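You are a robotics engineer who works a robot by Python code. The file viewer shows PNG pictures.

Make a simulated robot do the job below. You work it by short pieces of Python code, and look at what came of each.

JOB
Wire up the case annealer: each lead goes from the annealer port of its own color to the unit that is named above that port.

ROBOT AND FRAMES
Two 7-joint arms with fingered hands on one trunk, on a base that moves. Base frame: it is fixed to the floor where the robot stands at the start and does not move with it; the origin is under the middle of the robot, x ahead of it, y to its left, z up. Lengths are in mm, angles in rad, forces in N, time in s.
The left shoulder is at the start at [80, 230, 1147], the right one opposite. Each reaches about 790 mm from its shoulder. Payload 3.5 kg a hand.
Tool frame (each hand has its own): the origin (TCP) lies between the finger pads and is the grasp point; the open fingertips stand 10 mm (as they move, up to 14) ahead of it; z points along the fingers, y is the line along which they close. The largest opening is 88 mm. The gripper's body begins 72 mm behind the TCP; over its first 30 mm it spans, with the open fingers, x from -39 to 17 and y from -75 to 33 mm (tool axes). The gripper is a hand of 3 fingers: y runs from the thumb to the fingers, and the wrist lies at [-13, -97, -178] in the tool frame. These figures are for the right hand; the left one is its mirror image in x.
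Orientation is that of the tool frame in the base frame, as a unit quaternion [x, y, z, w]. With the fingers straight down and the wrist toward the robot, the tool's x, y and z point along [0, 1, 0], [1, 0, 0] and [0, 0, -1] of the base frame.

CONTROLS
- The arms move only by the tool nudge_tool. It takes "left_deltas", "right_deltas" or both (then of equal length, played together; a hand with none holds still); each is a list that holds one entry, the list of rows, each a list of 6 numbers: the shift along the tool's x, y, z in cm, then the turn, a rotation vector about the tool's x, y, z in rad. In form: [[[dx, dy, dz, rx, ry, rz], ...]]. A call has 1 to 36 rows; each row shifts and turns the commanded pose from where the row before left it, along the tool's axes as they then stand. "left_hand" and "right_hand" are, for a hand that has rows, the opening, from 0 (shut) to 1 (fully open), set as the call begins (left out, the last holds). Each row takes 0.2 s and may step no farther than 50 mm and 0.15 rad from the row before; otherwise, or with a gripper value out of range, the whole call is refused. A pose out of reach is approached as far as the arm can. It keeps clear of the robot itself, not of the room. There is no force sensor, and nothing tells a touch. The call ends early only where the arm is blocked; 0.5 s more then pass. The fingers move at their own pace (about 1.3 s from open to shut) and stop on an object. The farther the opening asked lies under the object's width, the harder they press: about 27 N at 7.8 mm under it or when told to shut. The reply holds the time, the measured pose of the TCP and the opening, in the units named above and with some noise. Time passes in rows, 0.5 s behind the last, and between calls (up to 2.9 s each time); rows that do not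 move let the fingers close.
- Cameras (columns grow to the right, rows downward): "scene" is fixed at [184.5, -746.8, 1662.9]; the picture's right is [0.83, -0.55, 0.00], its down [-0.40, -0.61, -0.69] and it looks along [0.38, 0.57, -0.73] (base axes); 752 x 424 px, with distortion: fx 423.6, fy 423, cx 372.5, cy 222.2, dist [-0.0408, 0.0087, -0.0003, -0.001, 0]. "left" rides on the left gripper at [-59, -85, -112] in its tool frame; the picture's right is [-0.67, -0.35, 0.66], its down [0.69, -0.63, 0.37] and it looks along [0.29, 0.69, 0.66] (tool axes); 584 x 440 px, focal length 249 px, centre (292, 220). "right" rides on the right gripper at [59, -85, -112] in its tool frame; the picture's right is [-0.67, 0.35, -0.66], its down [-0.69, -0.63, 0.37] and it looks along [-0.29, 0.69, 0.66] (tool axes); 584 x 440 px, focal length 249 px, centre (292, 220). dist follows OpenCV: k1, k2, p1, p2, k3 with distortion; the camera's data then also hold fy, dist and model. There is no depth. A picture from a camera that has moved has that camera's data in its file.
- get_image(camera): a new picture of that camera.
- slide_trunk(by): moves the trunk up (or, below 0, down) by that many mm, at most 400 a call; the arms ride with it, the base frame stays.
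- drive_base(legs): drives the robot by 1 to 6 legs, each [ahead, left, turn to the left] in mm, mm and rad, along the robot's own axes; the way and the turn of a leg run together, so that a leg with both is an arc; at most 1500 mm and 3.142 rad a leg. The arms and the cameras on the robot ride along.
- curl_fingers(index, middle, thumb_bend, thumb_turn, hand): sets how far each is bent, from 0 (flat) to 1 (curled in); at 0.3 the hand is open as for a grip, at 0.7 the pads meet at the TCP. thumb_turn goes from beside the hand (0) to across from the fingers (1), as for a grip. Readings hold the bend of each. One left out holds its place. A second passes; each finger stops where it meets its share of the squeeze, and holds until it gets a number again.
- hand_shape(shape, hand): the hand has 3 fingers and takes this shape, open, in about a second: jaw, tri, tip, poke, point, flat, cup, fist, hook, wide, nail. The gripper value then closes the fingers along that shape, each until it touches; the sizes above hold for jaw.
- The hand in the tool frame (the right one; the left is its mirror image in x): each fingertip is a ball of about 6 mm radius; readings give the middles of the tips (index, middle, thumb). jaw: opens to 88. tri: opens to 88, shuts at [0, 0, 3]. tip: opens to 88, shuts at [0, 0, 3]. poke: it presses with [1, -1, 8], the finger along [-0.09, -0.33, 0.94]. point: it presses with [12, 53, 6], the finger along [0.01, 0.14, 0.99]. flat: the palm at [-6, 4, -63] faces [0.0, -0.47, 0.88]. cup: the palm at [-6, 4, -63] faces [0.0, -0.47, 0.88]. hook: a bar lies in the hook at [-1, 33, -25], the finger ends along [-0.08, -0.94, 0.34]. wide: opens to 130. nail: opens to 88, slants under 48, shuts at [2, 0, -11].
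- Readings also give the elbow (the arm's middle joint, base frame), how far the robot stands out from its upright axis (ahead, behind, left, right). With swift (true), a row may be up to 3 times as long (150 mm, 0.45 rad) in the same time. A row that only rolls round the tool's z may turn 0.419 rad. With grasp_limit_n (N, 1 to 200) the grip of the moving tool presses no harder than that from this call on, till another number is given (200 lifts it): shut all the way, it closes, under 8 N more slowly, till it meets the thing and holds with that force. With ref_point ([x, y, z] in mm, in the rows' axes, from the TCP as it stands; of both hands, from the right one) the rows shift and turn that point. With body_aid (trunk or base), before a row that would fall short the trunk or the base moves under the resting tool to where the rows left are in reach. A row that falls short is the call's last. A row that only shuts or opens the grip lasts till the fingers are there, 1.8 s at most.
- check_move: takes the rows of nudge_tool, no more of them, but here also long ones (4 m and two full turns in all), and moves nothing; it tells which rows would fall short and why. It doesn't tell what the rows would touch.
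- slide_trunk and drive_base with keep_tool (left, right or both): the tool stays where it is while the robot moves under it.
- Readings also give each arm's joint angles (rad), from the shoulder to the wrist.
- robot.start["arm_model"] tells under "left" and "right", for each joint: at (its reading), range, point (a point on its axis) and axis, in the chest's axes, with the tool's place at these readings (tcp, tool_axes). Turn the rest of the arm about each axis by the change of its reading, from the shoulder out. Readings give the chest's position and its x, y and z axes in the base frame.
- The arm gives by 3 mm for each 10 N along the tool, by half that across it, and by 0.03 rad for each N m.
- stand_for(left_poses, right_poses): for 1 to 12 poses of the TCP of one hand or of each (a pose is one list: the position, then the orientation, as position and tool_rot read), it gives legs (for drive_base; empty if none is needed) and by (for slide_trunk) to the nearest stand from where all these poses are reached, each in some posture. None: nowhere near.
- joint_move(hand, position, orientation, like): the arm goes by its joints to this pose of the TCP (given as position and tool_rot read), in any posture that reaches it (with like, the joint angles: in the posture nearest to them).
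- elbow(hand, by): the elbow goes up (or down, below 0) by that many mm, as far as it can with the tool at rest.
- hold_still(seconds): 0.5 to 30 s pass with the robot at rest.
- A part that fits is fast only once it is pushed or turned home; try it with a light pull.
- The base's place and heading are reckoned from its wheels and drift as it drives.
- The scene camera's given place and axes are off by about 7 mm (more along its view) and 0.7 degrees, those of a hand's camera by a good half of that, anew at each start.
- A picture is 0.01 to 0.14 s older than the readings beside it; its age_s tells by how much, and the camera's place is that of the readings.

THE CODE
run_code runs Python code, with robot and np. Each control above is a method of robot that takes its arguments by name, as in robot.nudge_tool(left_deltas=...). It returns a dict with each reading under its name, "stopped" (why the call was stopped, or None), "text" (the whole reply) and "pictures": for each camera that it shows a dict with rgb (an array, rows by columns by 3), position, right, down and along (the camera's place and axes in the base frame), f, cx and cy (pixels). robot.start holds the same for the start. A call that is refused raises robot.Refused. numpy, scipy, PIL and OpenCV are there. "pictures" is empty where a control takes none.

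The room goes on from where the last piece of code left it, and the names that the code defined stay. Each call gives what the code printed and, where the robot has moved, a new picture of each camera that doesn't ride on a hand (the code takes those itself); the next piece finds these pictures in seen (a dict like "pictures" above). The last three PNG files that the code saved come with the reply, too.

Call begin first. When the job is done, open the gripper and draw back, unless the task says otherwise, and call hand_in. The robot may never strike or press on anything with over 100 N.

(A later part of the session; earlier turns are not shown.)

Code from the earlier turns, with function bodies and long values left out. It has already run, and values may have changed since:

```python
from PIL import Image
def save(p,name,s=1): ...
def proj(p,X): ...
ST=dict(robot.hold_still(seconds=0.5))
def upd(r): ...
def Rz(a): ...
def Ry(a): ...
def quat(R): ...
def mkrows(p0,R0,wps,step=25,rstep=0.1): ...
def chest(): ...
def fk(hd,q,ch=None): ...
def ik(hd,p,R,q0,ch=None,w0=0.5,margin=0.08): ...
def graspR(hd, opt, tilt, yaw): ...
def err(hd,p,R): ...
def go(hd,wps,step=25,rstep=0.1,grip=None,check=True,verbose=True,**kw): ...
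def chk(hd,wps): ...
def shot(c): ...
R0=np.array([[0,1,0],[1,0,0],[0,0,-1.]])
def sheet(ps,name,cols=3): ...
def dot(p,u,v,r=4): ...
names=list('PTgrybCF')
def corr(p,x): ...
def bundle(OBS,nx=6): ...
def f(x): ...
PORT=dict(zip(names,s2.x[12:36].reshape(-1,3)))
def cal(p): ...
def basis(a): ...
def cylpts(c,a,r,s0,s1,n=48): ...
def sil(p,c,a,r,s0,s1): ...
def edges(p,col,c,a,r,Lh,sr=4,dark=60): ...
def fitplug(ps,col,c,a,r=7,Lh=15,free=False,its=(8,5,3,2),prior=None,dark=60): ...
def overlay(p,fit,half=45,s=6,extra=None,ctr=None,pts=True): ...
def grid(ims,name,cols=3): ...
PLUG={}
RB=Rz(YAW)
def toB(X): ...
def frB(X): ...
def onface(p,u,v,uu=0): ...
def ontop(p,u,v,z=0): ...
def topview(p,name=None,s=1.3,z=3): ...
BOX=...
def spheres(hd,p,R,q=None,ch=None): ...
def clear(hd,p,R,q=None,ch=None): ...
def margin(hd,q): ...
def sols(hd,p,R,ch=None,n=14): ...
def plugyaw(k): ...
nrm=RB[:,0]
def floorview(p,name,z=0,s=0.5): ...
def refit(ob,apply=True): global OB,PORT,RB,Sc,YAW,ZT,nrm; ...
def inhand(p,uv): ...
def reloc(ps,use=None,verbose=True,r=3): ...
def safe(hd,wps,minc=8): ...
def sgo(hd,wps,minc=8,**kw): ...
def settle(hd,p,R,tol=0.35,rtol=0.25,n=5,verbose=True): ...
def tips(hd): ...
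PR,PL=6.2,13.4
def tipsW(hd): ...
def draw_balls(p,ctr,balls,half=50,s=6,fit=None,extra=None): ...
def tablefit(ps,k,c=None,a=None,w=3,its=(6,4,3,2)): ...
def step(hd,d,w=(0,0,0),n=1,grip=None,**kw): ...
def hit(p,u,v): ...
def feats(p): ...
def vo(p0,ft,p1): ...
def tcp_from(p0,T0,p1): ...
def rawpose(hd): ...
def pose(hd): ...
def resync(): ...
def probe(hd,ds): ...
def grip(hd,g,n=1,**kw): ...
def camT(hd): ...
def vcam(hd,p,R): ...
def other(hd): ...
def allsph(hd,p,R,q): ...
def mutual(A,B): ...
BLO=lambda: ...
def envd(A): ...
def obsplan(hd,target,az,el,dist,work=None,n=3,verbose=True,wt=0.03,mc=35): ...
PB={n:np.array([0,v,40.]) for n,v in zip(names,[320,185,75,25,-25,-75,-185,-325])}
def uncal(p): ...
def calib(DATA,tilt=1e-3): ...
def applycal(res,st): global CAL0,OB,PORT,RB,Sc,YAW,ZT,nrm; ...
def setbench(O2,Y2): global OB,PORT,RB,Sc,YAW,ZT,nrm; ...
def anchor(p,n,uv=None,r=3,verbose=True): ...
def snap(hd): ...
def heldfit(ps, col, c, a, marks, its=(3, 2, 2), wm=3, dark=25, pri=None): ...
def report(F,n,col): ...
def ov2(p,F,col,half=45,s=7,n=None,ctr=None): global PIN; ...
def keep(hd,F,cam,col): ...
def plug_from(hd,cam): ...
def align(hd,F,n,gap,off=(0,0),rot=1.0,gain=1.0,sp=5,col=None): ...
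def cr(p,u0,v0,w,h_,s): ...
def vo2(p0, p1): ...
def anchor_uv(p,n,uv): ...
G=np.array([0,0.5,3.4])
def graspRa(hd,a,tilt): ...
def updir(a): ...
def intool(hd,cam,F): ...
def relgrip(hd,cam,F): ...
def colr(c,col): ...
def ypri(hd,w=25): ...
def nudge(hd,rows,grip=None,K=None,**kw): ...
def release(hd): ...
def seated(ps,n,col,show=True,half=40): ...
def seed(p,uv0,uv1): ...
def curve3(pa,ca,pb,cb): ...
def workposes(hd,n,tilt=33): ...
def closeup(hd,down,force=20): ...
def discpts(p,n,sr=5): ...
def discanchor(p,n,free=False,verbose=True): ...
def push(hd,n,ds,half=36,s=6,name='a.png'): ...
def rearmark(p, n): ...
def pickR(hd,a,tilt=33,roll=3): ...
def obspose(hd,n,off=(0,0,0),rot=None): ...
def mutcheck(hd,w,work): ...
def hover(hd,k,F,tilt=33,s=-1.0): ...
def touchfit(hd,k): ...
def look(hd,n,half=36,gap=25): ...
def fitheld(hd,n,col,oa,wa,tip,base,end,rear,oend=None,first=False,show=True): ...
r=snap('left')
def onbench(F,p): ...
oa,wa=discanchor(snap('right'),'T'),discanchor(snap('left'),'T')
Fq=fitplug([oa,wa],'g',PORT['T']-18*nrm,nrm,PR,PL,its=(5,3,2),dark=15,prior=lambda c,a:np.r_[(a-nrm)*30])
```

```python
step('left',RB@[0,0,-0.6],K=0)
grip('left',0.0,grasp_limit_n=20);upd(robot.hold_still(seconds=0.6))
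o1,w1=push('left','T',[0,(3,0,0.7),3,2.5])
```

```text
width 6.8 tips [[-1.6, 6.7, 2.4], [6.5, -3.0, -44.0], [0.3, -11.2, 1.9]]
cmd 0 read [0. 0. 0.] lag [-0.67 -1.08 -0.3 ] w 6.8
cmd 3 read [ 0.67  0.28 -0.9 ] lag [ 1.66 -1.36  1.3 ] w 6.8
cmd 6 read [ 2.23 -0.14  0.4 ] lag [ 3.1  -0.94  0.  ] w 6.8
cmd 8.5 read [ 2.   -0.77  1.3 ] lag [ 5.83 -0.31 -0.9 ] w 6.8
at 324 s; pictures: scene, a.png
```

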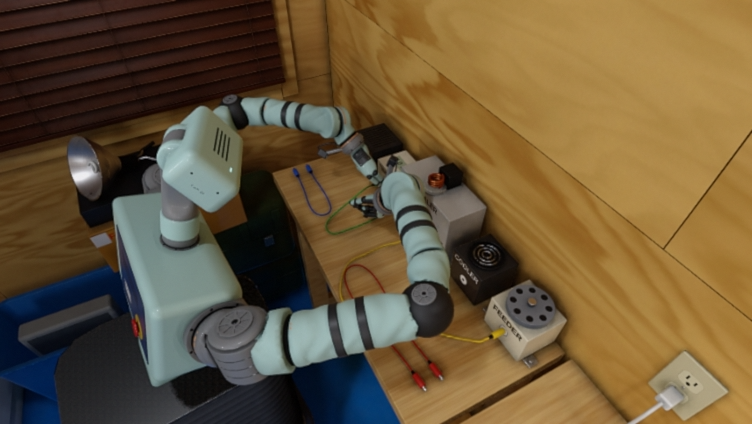

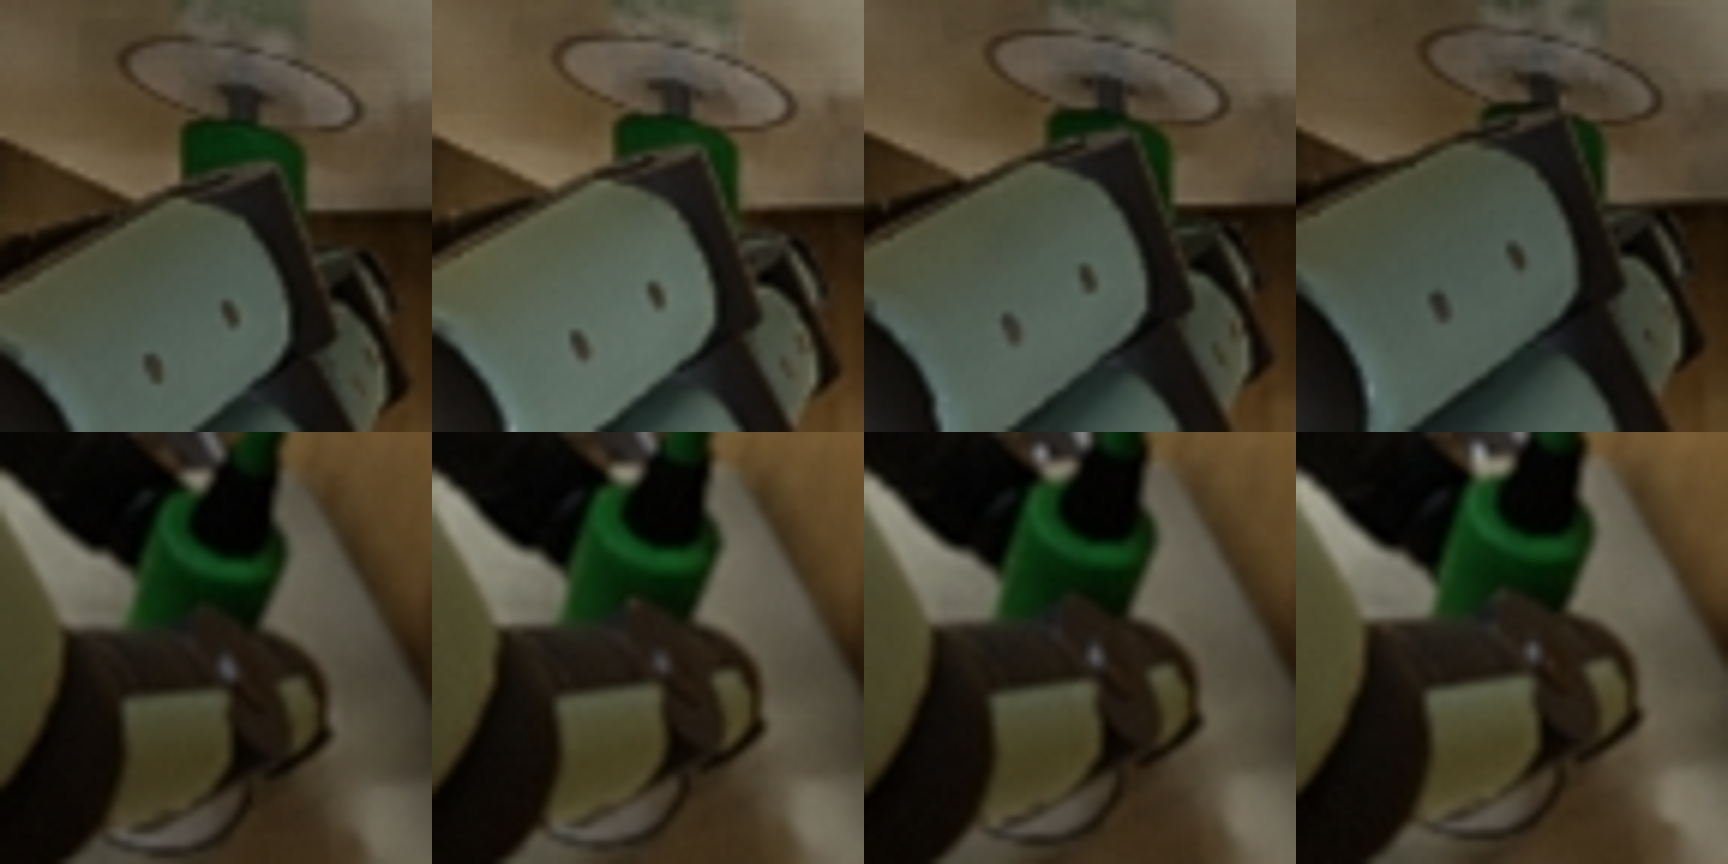

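```python
o1,w1=push('left','T',[(1.0,0.3,0.8),1.5,1.5])
```

```text
cmd 1.0 read [ 0.95 -0.39  0.  ] lag [ 5.88  0.38 -0.1 ] w 6.9
cmd 2.5 read [ 3.02 -0.86 -1.8 ] lag [5.31 0.85 1.7 ] w 7.0
cmd 4.0 read [ 5.56  0.65 -1.6 ] lag [ 4.27 -0.66  1.5 ] w 7.0
at 326 s; pictures: scene, a.png
```

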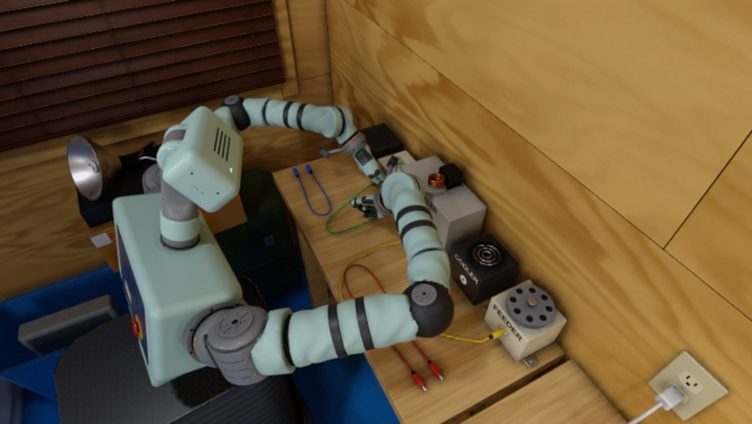

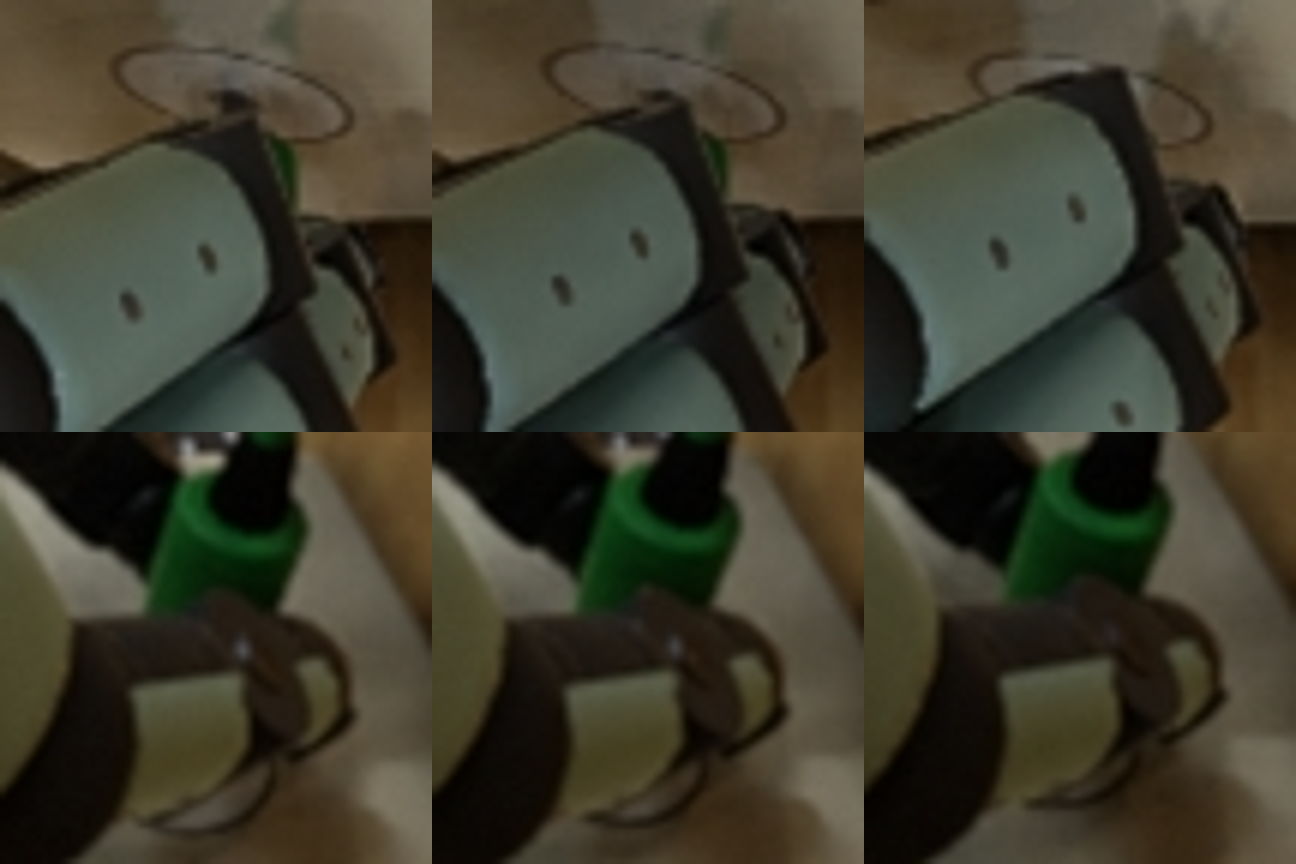

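```python
o1,w1=push('left','T',[1.2,(-4,0,-0.5)],name='b.png')
release('left')
o2,w2=discanchor(snap('right'),'T'),discanchor(snap('left'),'T');print('rear',rearmark(o2,'T'))
grid(seated([o2,w2],'T','g'),'a.png',2)
```

```text
cmd 1.2 read [ 0.32 -0.16  0.2 ] lag [ 5.15 -0.49  1.3 ] w 7.0
cmd -2.8 read [-0.44 -0.55  0.4 ] lag [ 1.91 -0.1   0.6 ] w 7.2
width 30.6 tips [[0.8, 21.0, 3.9], [7.4, -3.2, -40.2], [-0.4, -22.7, 1.1]]
disc right T 75 res 0.04 shift [-0.92  1.39  0.76] hole px [199.86  45.04] r 11.64
disc left T 67 res 0.23 shift [0.63 0.47 0.45] hole px [349.41 295.32] r 11.64
rear 29.500000000000135
gap 2.3747503233494145 off [-0.18  0.39] [ 1.    0.   -0.02] [128, 90]
at 332 s; pictures: scene, b.png, a.png
```

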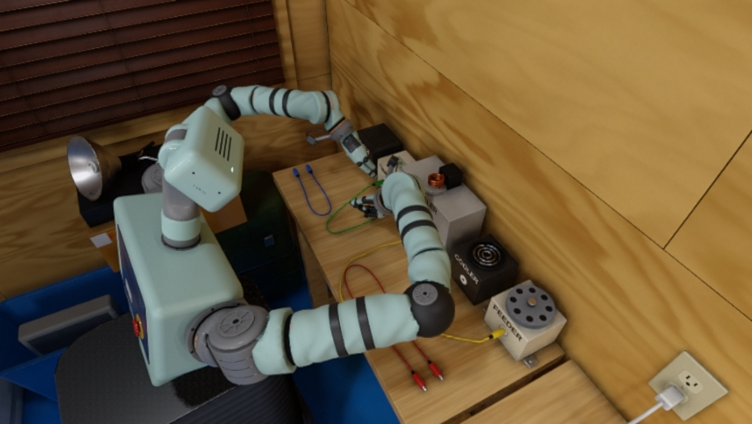

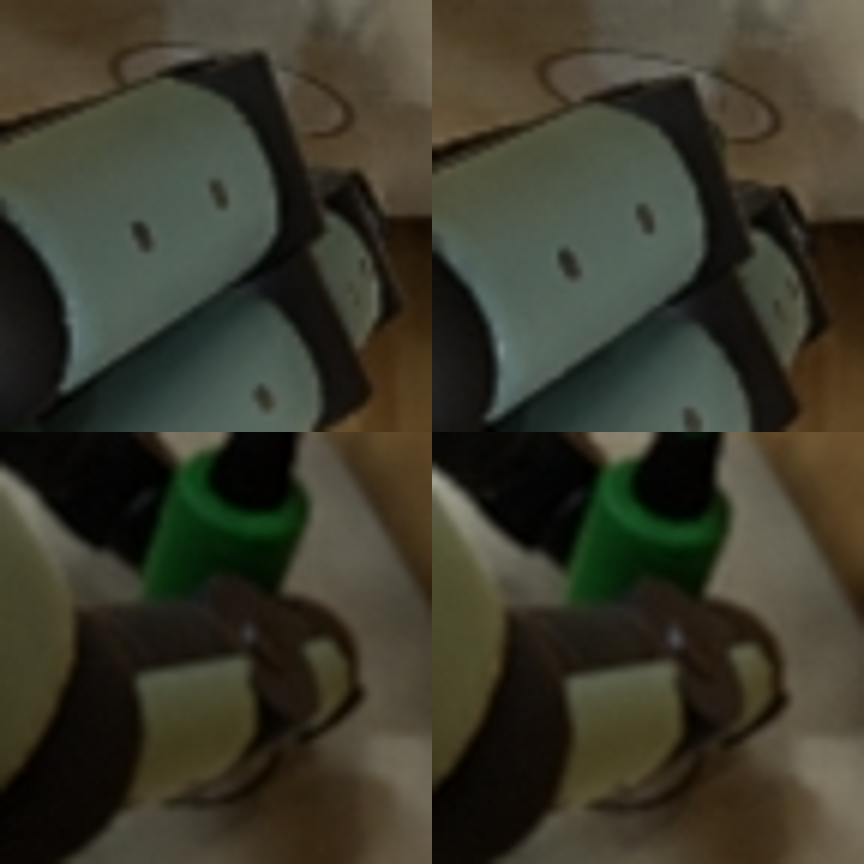

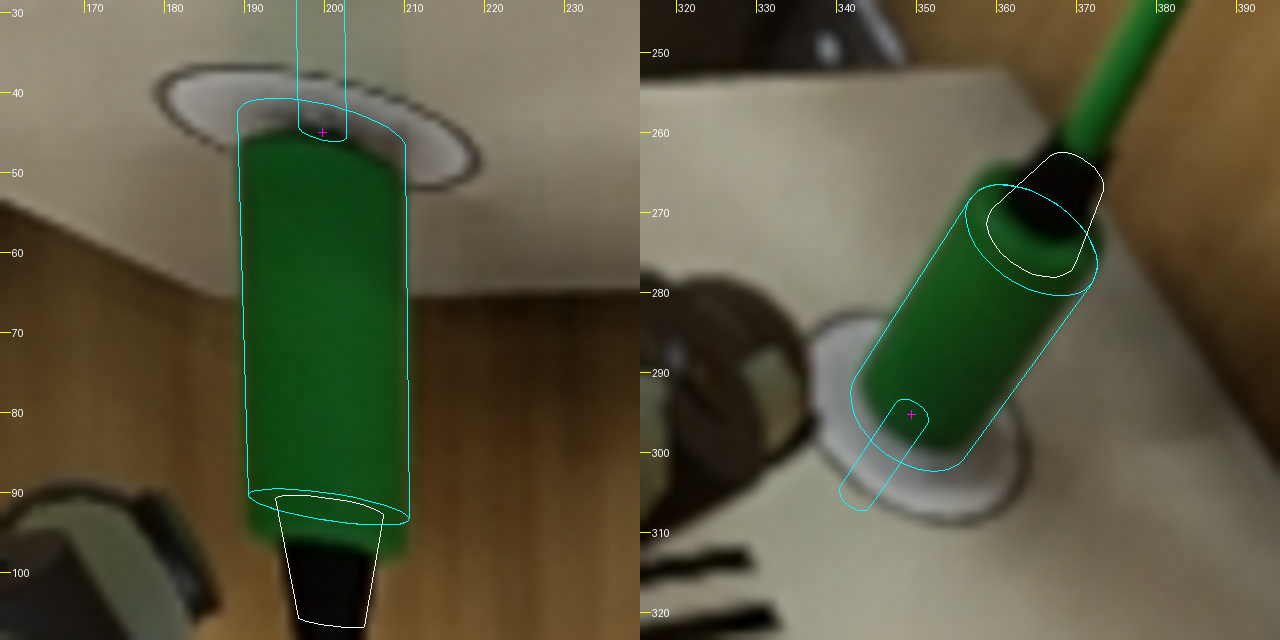

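```python
def regrip(hd,n,gap=0.,back=18.5,dz=-0.7,Ri=None):
    Ri=pickR(hd,nrm,roll=2) if Ri is None else Ri;tp=PORT[n]-(back+gap)*nrm-Ri@G+[0,0,dz]
    sgo(hd,[(tp+[0,0,25],Ri),(tp+[0,0,5],Ri)],step=8,grip=24/88);go(hd,(tp,Ri))
    w=discanchor(snap(hd),n);o=discanchor(snap(other(hd)),n);c,a=relgrip(hd,w,dict(c=PORT[n]-(PL+gap)*nrm,a=nrm));print(toB(tipsW(hd))[[0,2]]-PB[n])
    F0=dict(c=PORT[n]-(PL+gap)*nrm,a=nrm,r=PR,Lh=PL);grid([draw_balls(x,F0['c'],tipsW(hd)[[0,2]],45,7,F0) for x in(o,w)],'a.png',2)
regrip('left','T',2.3)
```

```text
left at [673.85 -25.4  908.51] err [-0.68  0.45 -0.29] [ 0.11 -0.12  0.07] q [1.703, 1.187, -1.143, 1.799, 2.0, -0.897, -0.674]
   clear (np.float64(21.6), 'mid', 'T') elbow [-313.  490.  182.]
left at [673.65 -24.96 903.28] err [-0.49  0.02 -0.05] [-0.08  0.06  0.03] q [1.695, 1.183, -1.148, 1.805, 1.979, -0.89, -0.672]
disc: too few 5
disc right T 66 res 0.08 shift [-1.01  1.5   0.81] hole px [199.93  45.25] r 11.64
plug in tool [3.75 0.08 5.58] [ 0.84 -0.    0.55] | pinch rel plug: along -4.5 side -0.9 above -0.8 each [-1.3 -0.3]
[[-20.33 -17.58  -1.14]
 [-20.6   20.23  -1.4 ]]
at 334 s; pictures: scene, a.png
```

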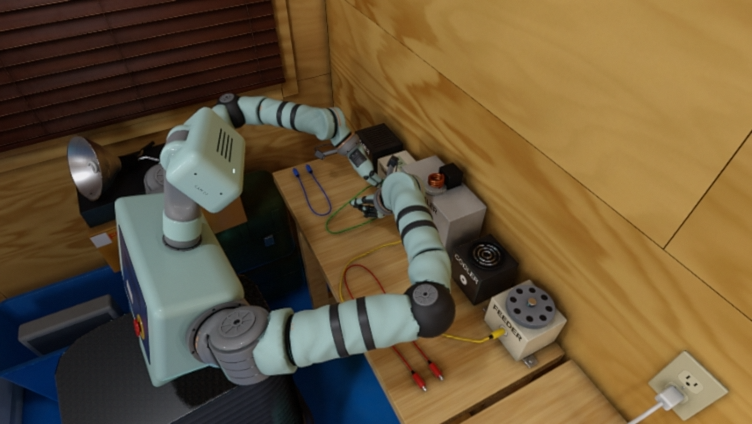

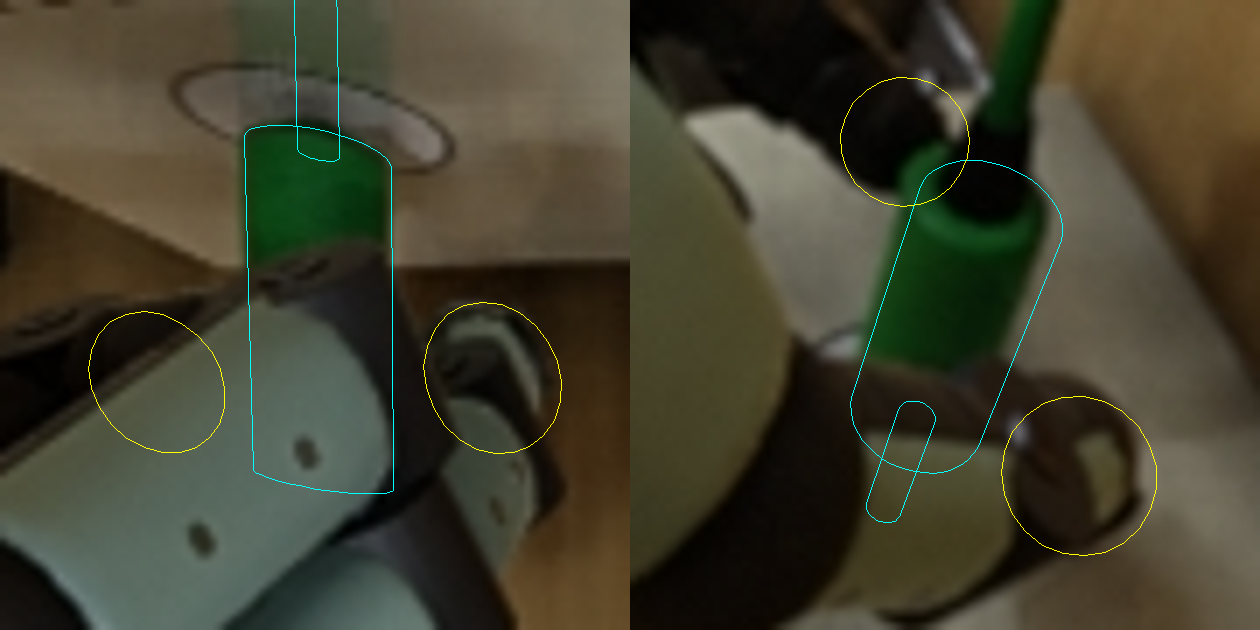

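```python
step('left',RB@[0,-0.6,0.6],K=0)
grip('left',0.0,grasp_limit_n=27);upd(robot.hold_still(seconds=0.6))
o1,w1=push('left','T',[0,3,2.5,2])
```

```text
width 6.3 tips [[-0.9, 8.6, 3.4], [6.4, -2.8, -42.8], [-0.5, -9.3, 2.3]]
cmd 0 read [0. 0. 0.] lag [-0.47 -0.41 -0.02] w 4.5
cmd 3 read [0.49 0.16 0.6 ] lag [ 2.04 -0.57 -0.62] w 4.4
cmd 5.5 read [ 0.27 -1.48  0.4 ] lag [ 4.76  1.07 -0.42] w 4.4
cmd 7.5 read [ 3.86 -1.16 -0.3 ] lag [3.17 0.75 0.28] w 4.4
at 338 s; pictures: scene, a.png
```

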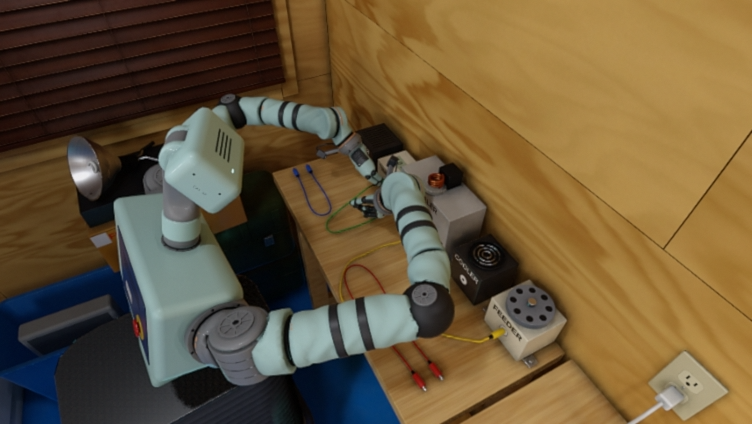

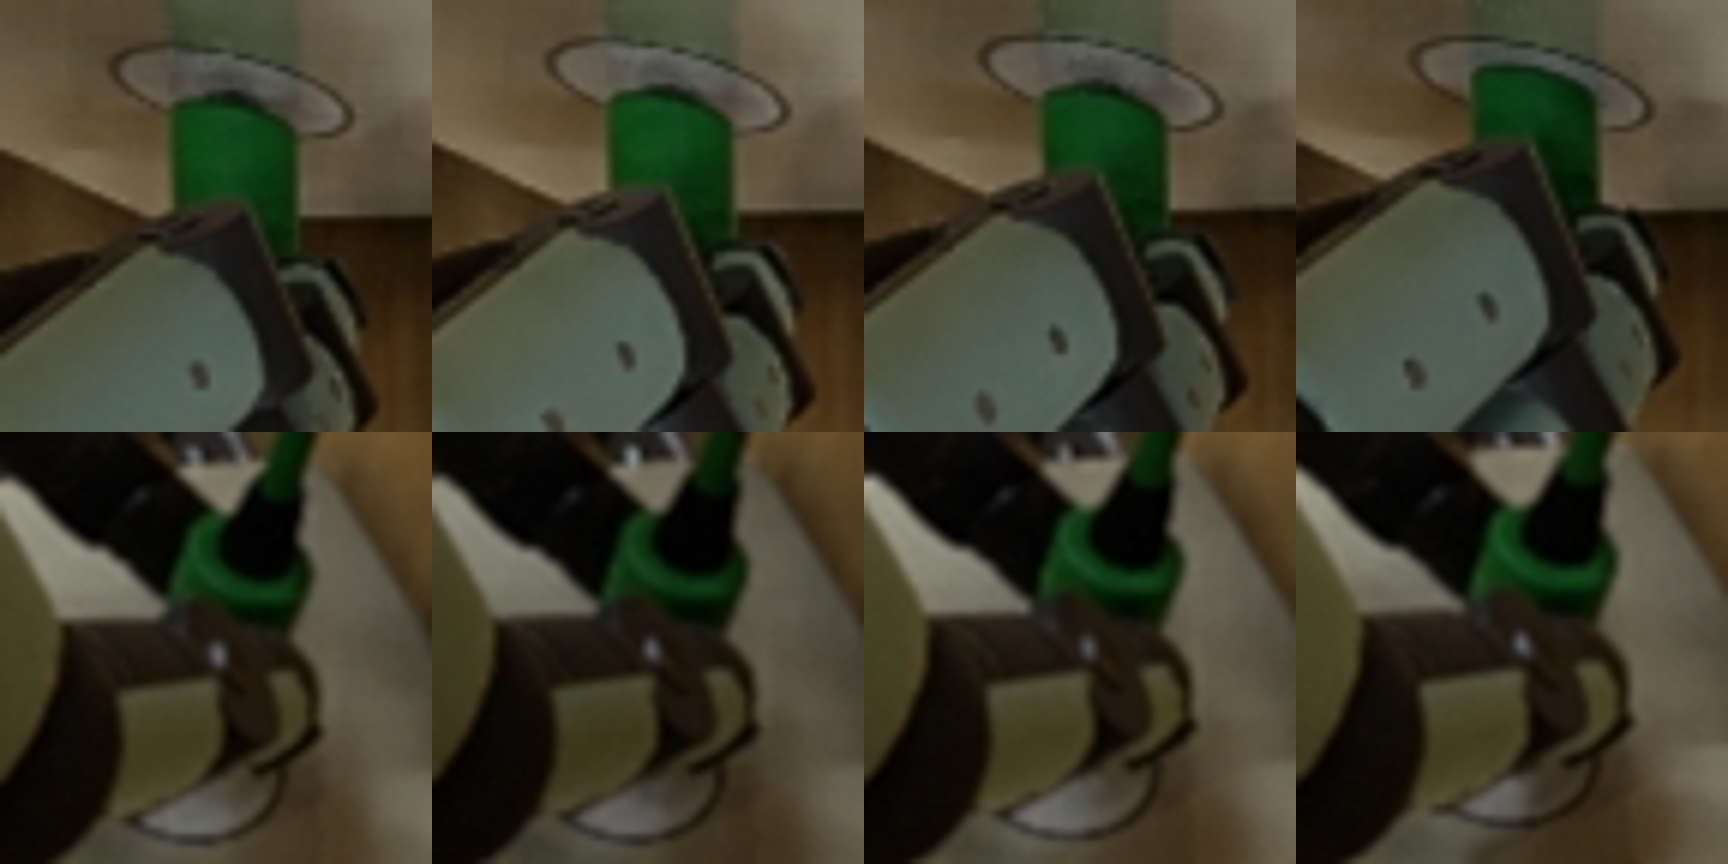

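```python
o1,w1=push('left','T',[2,-4],name='b.png')
release('left')
o2,w2=discanchor(snap('right'),'T'),discanchor(snap('left'),'T');print('rear',rearmark(o2,'T'))
grid(seated([o2,w2],'T','g'),'a.png',2)
```

```text
cmd 2 read [ 0.42 -0.15  0.3 ] lag [ 4.75  0.9  -0.02] w 4.5
cmd -2 read [-0.21  0.08  0.  ] lag [1.38 0.67 0.28] w 4.5
width 32.5 tips [[-0.2, 22.1, 3.0], [6.9, -4.3, -40.8], [0.3, -22.1, 1.6]]
disc right T 72 res 0.06 shift [-0.43  3.    2.27] hole px [199.91  45.03] r 11.64
disc left T 68 res 0.03 shift [ 0.11  1.34 -0.84] hole px [352.46 293.89] r 11.64
rear 27.600000000000108
gap 0.1659205890263957 off [ 0.09 -0.33] [ 1.   -0.    0.01] [128, 89]
at 343 s; pictures: scene, b.png, a.png
```

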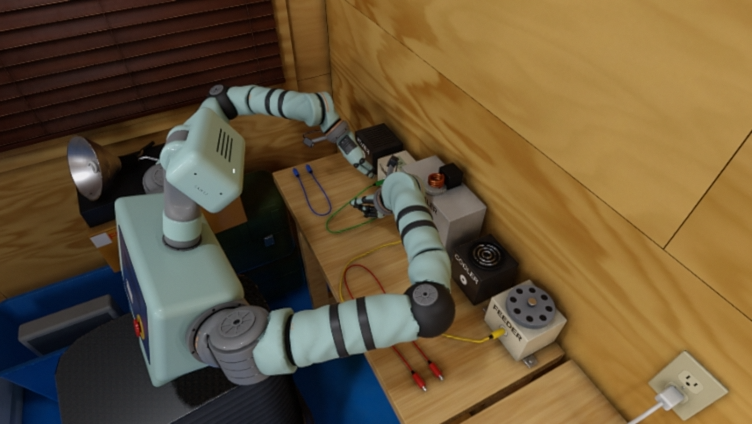

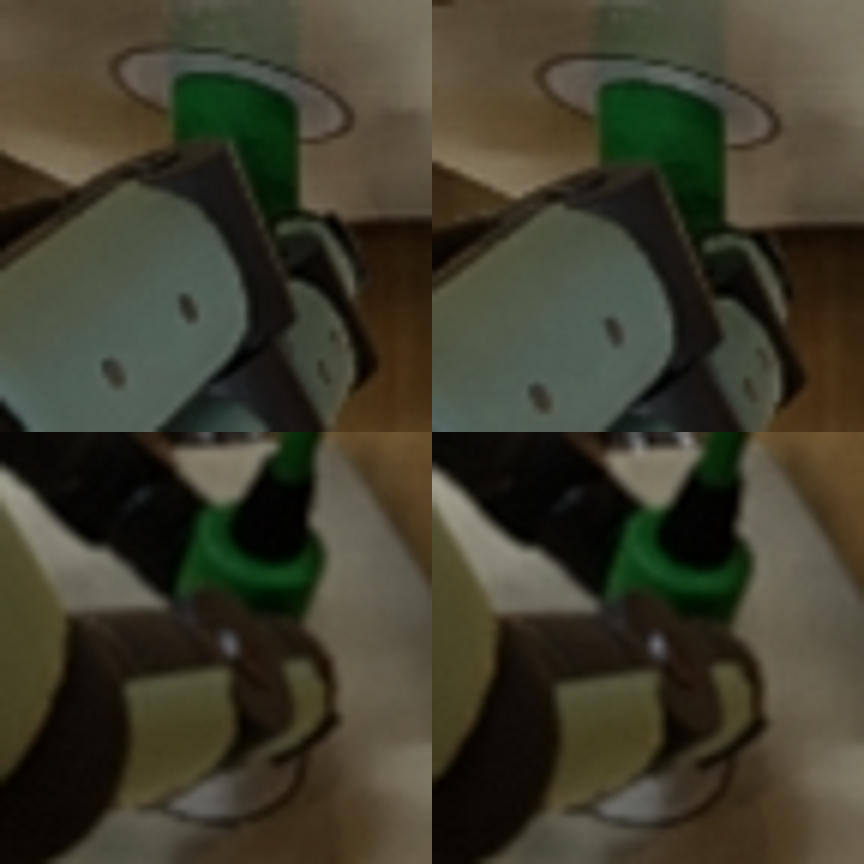

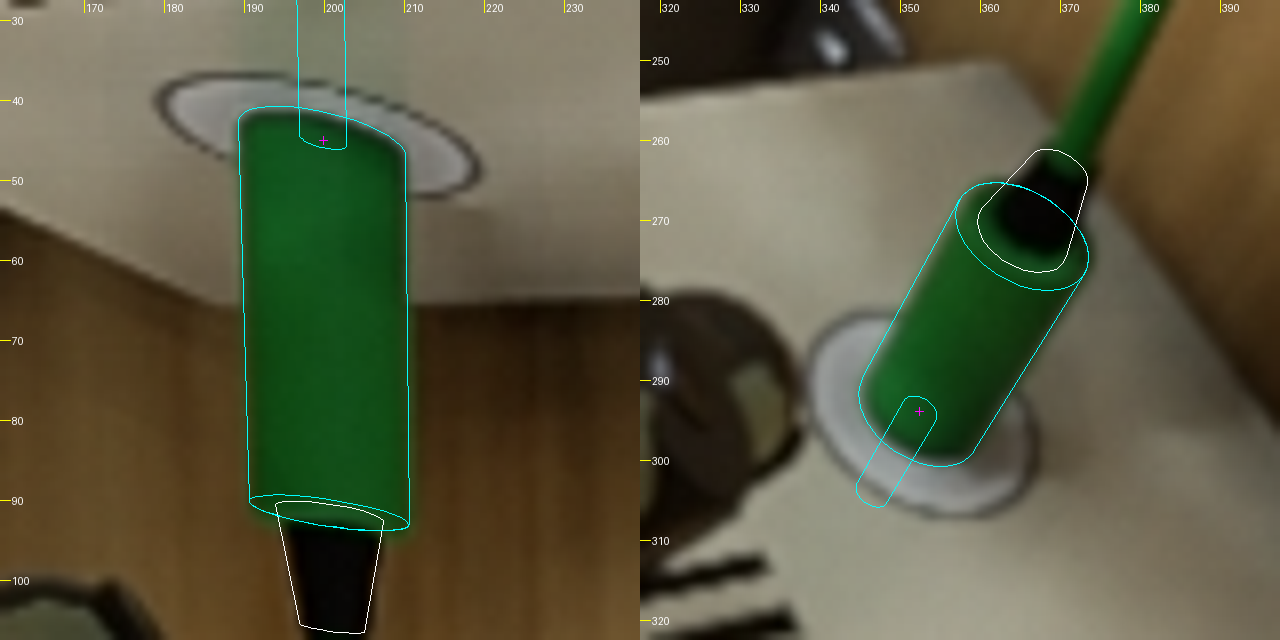

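```python
BOX['lwall']=([-1500,770,-900],[300,1200,2000])
p,R=pose('left');sgo('left',[(p+RB@[-40,20,70],R),(frB([-150,270,190]),Rz(-20)@Ry(-10)@R0)])
p,R=pose('right');sgo('right',[(p+RB@[-30,-40,80],R),(frB([-190,-270,200]),Rz(25)@R0)])
a,b=snap('left'),snap('right')
Image.fromarray(np.vstack([topview(a),topview(b)])).save('a.png');save(b,'b.png',2)
```

```text
left at [ 556.53   73.31 1051.34] err [-0.1   0.31 -0.25] [-0.02 -0.02 -0.04] q [2.201, 1.653, -1.23, 2.227, 1.997, -1.401, 1.246]
   clear (np.float64(174.3), 'elbow', 'lwall') elbow [-442.  536.  279.]
right at [ 454.04 -459.97 1060.86] err [0.22 1.84 0.23] [-0.12  0.07  0.06] q [2.054, 2.201, -1.068, 2.175, 2.599, -1.614, 0.635]
   clear (np.float64(134.5), 'elbow', 'obj') elbow [-476. -483.  245.]
at 352 s; pictures: scene, a.png, b.png
```

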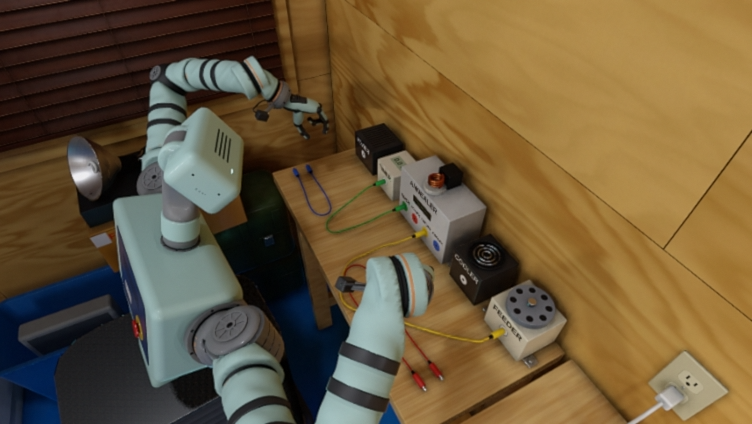

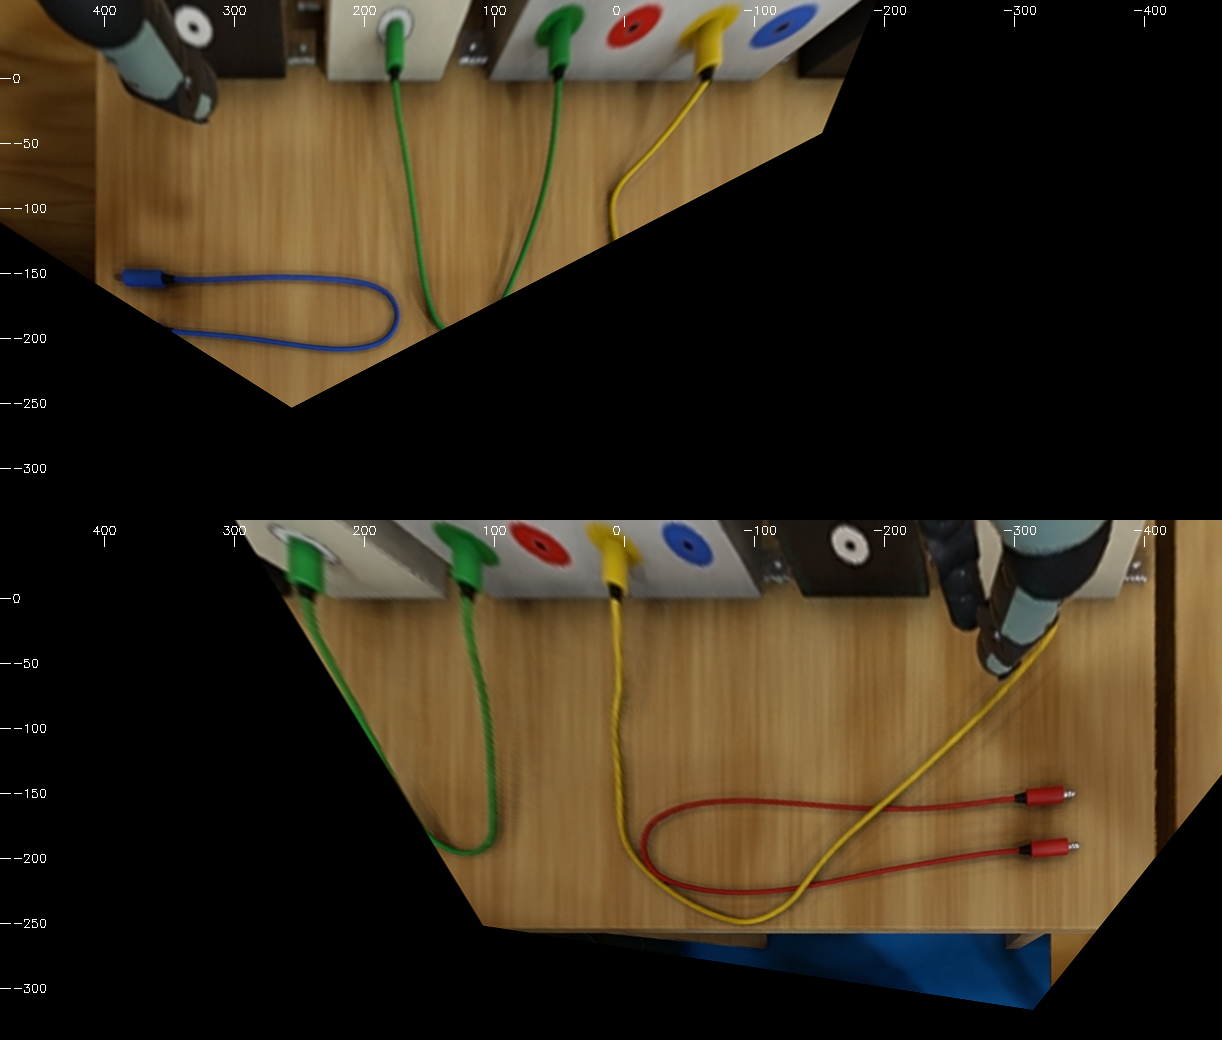

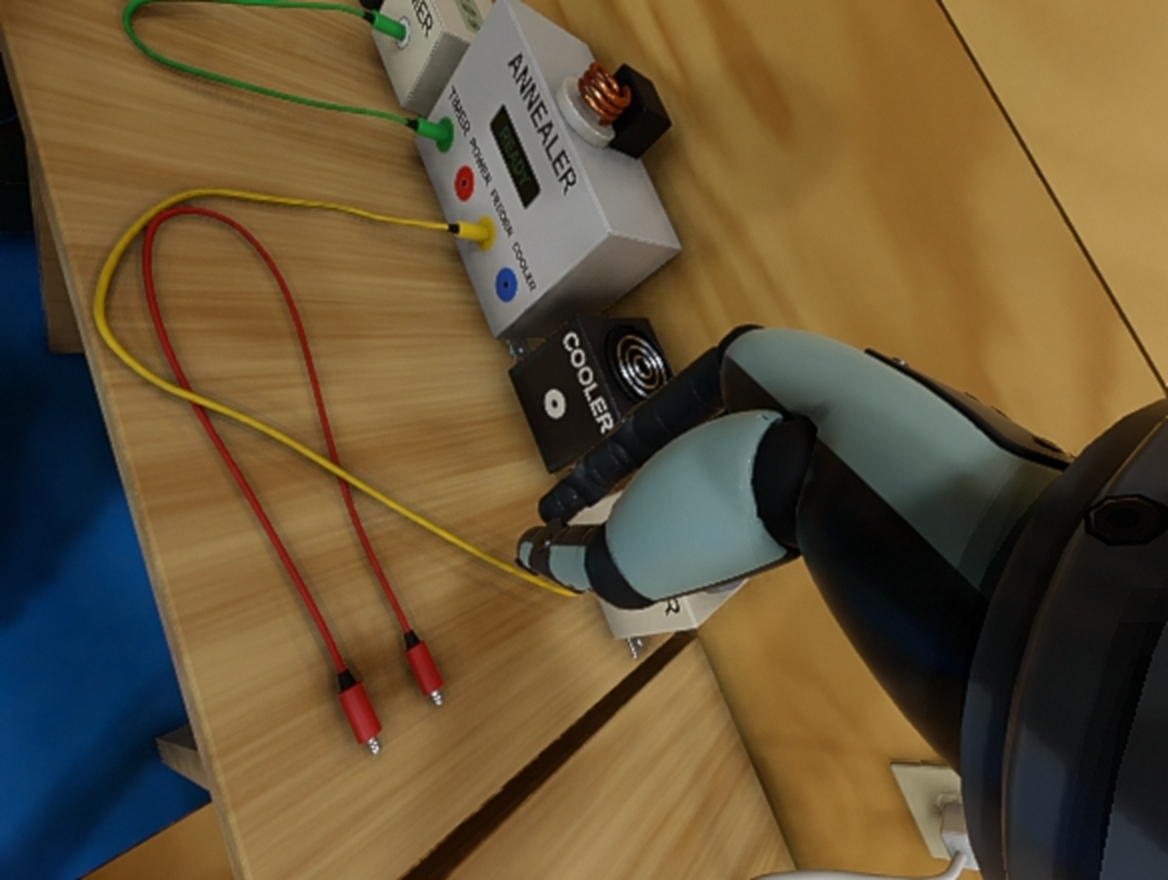

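```python
F=onbench(tablefit([b],'r2',its=(8,5,3,2)),b);PLUG['r2'].update(F);print(toB(F['c']),F['a']@RB)
F1=onbench(tablefit([b],'r1',its=(8,5,3,2)),b);PLUG['r1'].update(F1);print(toB(F1['c']),F1['a']@RB)
w=obspose('left','r',(0,8,10));wR=workposes('right','r');print(mutcheck('left',w,wR))
sgo('left',[(w[0]+[-20,20,80],w[1]),w])
Rg=pickR('right',F['a']);tp=F['c']-Rg@G
print(chk('right',[(tp+[0,0,50],Rg),(tp,Rg),(tp+[0,0,80],Rg),wR[1],wR[0]])['text'])
sgo('right',(tp+[0,0,45],Rg),grip=24/88)
r=snap('right');F=onbench(tablefit([r],'r2'),r);print(toB(F['c']),F['a']@RB,F['n'])
F2=hover('right','r2',F,s=-1.5)
```

```text
[-153.33 -322.75    6.2 ] [ 0.09 -1.    0.  ]
[-192.93 -326.25    6.2 ] [ 0.09 -1.    0.  ]
[np.float64(61.0), np.float64(38.0)]
left at [564.26 -96.7  929.28] err [-0.06  0.01 -0.78] [0.1  0.06 0.15] q [1.778, 0.997, -1.182, 1.607, 2.688, -1.55, 1.995]
   clear (np.float64(44.8), 'mid', 'table') elbow [-277.  446.  182.]
right hand would fall short: row 5, 6, 7, 8, 22 (row 5: joint 2, 4 at its end (1 is at the shoulder); short by 9.0 mm and 0.035 rad; another posture of the arm reaches the last pose; with body_aid the robot looks for a place from which the rows are in reach)
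right fingertips at the last pose, as now bent (base frame): [[663.0, -178.0, 898.0], [645.0, -187.0, 939.0], [662.0, -194.0, 899.0]]
NOT SAFE right (np.float64(68.8), 'idx', 'table') right hand would fall short: row 5, 6 (row 5: joint 2, 4 at its end (1 is at the shoulder); short by 10.0 mm and 0.052 rad; another posture of the arm reaches the last pose; with body_aid the robot looks for a place from which the rows are in reach)
Traceback (most recent call last):
  File "code98", line 8, in <module>
    sgo('right',(tp+[0,0,45],Rg),grip=24/88)
    ~~~^^^^^^^^^^^^^^^^^^^^^^^^^^^^^^^^^^^^^
  File "code17", line 24, in sgo
    if not safe(hd,wps,minc):raise RuntimeError('unsafe')
                             ^^^^^^^^^^^^^^^^^^^^^^^^^^^^
RuntimeError: unsafe
at 357 s; pictures: scene
```

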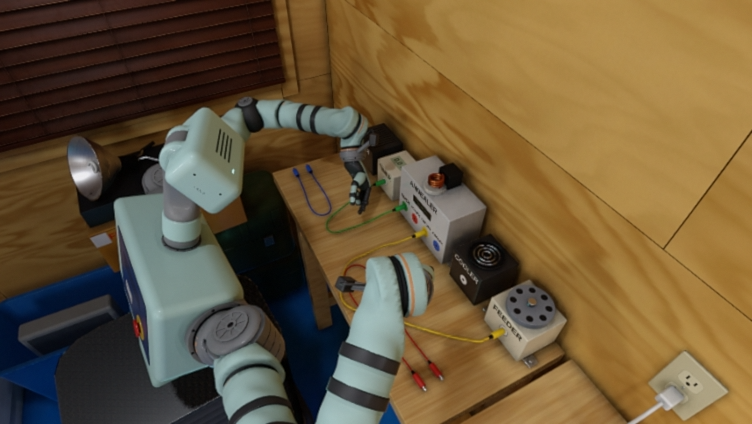

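```python
p,R=pose('left');sgo('left',[(p+RB@[-30,0,100],R)])
def drive(leg):
    r=upd(robot.drive_base(legs=[leg]));upd(robot.hold_still(seconds=1));resync();print(ST['robot x, y, heading'],ST['stands out'],[clear(h_,*pose(h_),ST[h_+'_joint angles']) for h_ in('left','right')])
drive([0,130,0])
def discobs(ps,use=names):
    ob=[]
    for p in ps:
        for n in use:
            if (PORT[n]-p['position'])@p['along']<30:continue
            uv=proj(p,PORT[n])
            if not(15<uv[0]<570 and 15<uv[1]<425) or inhand(p,uv):continue
            q=discanchor(p,n,verbose=False)
            if q is p or len(discpts(q,n,2))<40:continue
            ob.append((p,n,proj(q,PORT[n])))
    print([(p['cam'][0],n,(d-proj(p,PORT[n])).round(1).tolist()) for p,n,d in ob]);return ob
a,b=snap('left'),snap('right');ob=discobs([a,b]);refit(ob,False);sheet([a,b],'a.png',2)
```

```text
left at [ 534.97  -94.53 1028.15] err [-0.5   1.3   1.13] [-0.03  0.05  0.16] q [1.946, 1.065, -1.105, 1.646, 2.871, -1.702, 2.201]
   clear (np.float64(98.0), 'knuckle', 'A') elbow [-288.  450.  229.]
[54.9, 7.4, 0.001] [599.0, 262.0, 452.0, 594.0] [(np.float64(131.3), 'knuckle', 'P'), (np.float64(176.8), 'elbow', 'obj')]
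[('l', 'P', [4.1, 1.9]), ('l', 'T', [1.7, 1.3]), ('l', 'g', [0.8, 1.2]), ('l', 'r', [0.6, 1.0]), ('l', 'y', [0.3, 1.2]), ('l', 'b', [0.5, 0.9]), ('l', 'C', [0.6, 0.7]), ('r', 'P', [0.8, 0.8]), ('r', 'T', [1.0, 0.9]), ('r', 'g', [0.6, 0.7]), ('r', 'r', [0.7, 0.7]), ('r', 'y', [0.5, 0.8]), ('r', 'F', [0.7, 0.2])]
shift [-0.79 -1.62 -0.41] yaw 0.059066746619125164 res 0.39 1.12
at 362 s; pictures: scene, a.png
```

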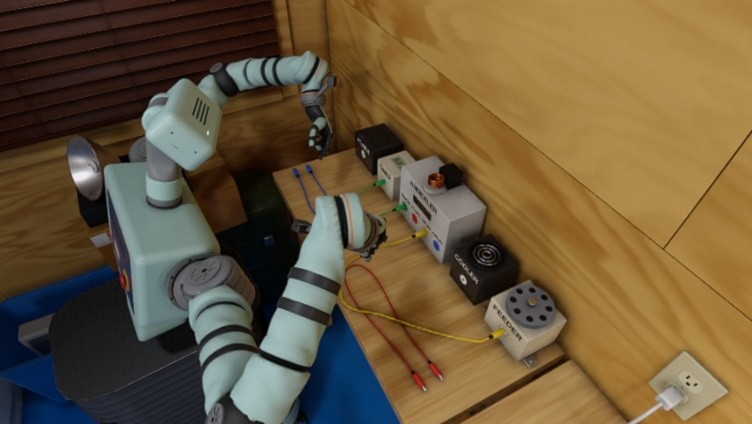

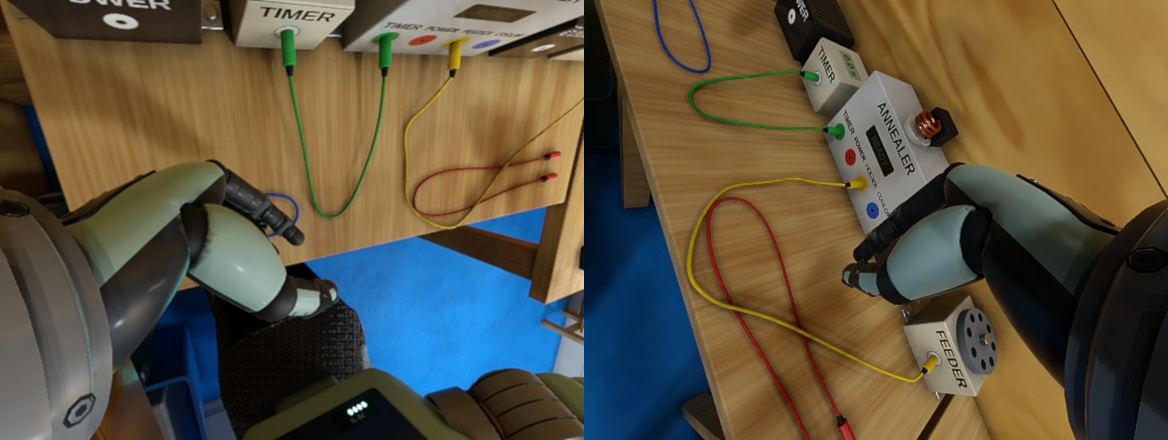

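```python
refit(ob,True)
grip('left',3/88,n=2,grasp_limit_n=8)
w=obspose('left','r',(0,8,10));wR=workposes('right','r');wP=workposes('right','P')
sgo('left',[(w[0]+[-20,20,80],w[1]),w])
for k,wk in(('r2',wR),('r1',wP)):
    F=PLUG[k];Rg=pickR('right',F['a']);tp=F['c']-Rg@G
    print(k,chk('right',[(tp+[0,0,50],Rg),(tp,Rg),(tp+[0,0,80],Rg),(wk[1][0]+[0,0,50],wk[1][1]),wk[1],wk[0]])['text'].split('\n')[0])
F=PLUG['r2'];Rg=pickR('right',F['a']);tp=F['c']-Rg@G
sgo('right',(tp+[0,0,45],Rg),grip=24/88)
r=snap('right');F=onbench(tablefit([r],'r2'),r);print(toB(F['c']),F['a']@RB,F['n'])
F2=hover('right','r2',F,s=-1.5)
```

```text
shift [-0.79 -1.62 -0.41] yaw 0.059066746619125164 res 0.39 1.12
width 3.2 tips [[-1.0, 7.2, 3.3], [8.5, -2.9, -38.9], [-0.5, -7.8, 3.1]]
left at [563.24 -97.93 927.31] err [ 0.06 -0.49  0.77] [ 0.02 -0.17  0.09] q [1.852, 0.63, -1.157, 1.396, 2.534, -1.499, 2.143]
   clear (np.float64(43.2), 'mid', 'table') elbow [-242.  475.  171.]
r2 every row is in reach
r1 right hand would fall short: row 13, 21, 22, 23, 24, 25, 26, 27 (row 13: joint 2, 4 at its end (1 is at the shoulder); short by 22.0 mm and 0.052 rad; the last pose is in reach with the trunk moved by 100.0 mm; with body_aid the robot looks for a place from which the rows are in reach)
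right at [ 483.44 -514.59  914.52] err [ 0.06 -0.13  0.18] [ 0.05  0.14 -0.03] q [1.836, 2.367, -1.557, 2.358, 1.309, -1.211, 0.85]
   clear (np.float64(68.6), 'idx', 'table') elbow [-536. -350.  241.]
[-153.29 -323.55    6.2 ] [ 0.1 -1.  -0. ] [85]
right at [ 483.54 -513.54  875.09] err [-0.07 -0.49 -0.39] [-0.05 -0.06 -0.04] q [1.81, 2.337, -1.677, 2.374, 1.134, -1.134, 0.937]
[-154.93 -321.6     6.22] [ 0.1 -1.   0. ] [41] 0.07
plug in tool [ 1.89 -1.51  8.75] [-0.84  0.    0.54] | pinch rel plug: along -1.5 side 1.4 above 5.2 each [4.9 5.6]
[[  0.4  18.    3.9]
 [ -7.   -3.5 -39.8]
 [  0.2 -18.3   3.2]]
at 372 s; pictures: scene, a.png
```

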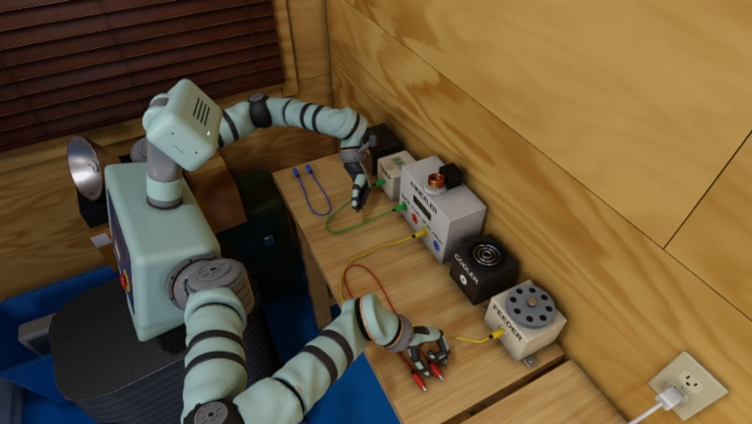

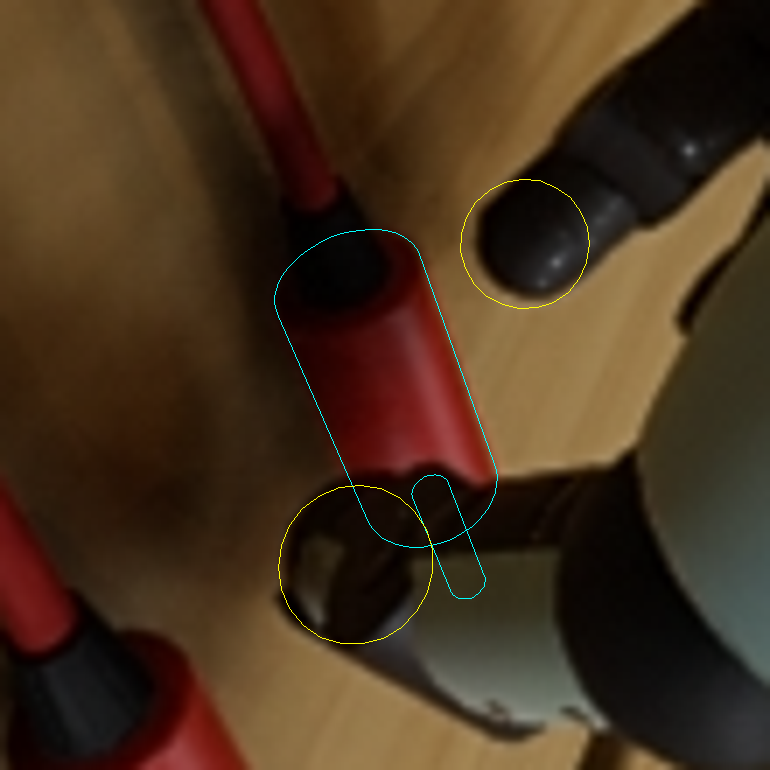

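```python
step('right',-0.8*pose('right')[1][:,1]-0.8*F2['a'],K=0)
g1=closeup('right',7.5)
```

```text
lag z -2.252852224041362
width 5.9 tips [[1.4, 7.8, 3.1], [-6.9, -3.0, -44.0], [-1.9, -11.5, 1.8]]
5.8 [  1.4   7.8   3.1  -1.9 -11.5   1.8]
5.9 [  1.9   7.    3.2  -1.1 -12.8   3.5]
at 377 s; pictures: scene, a.png
```

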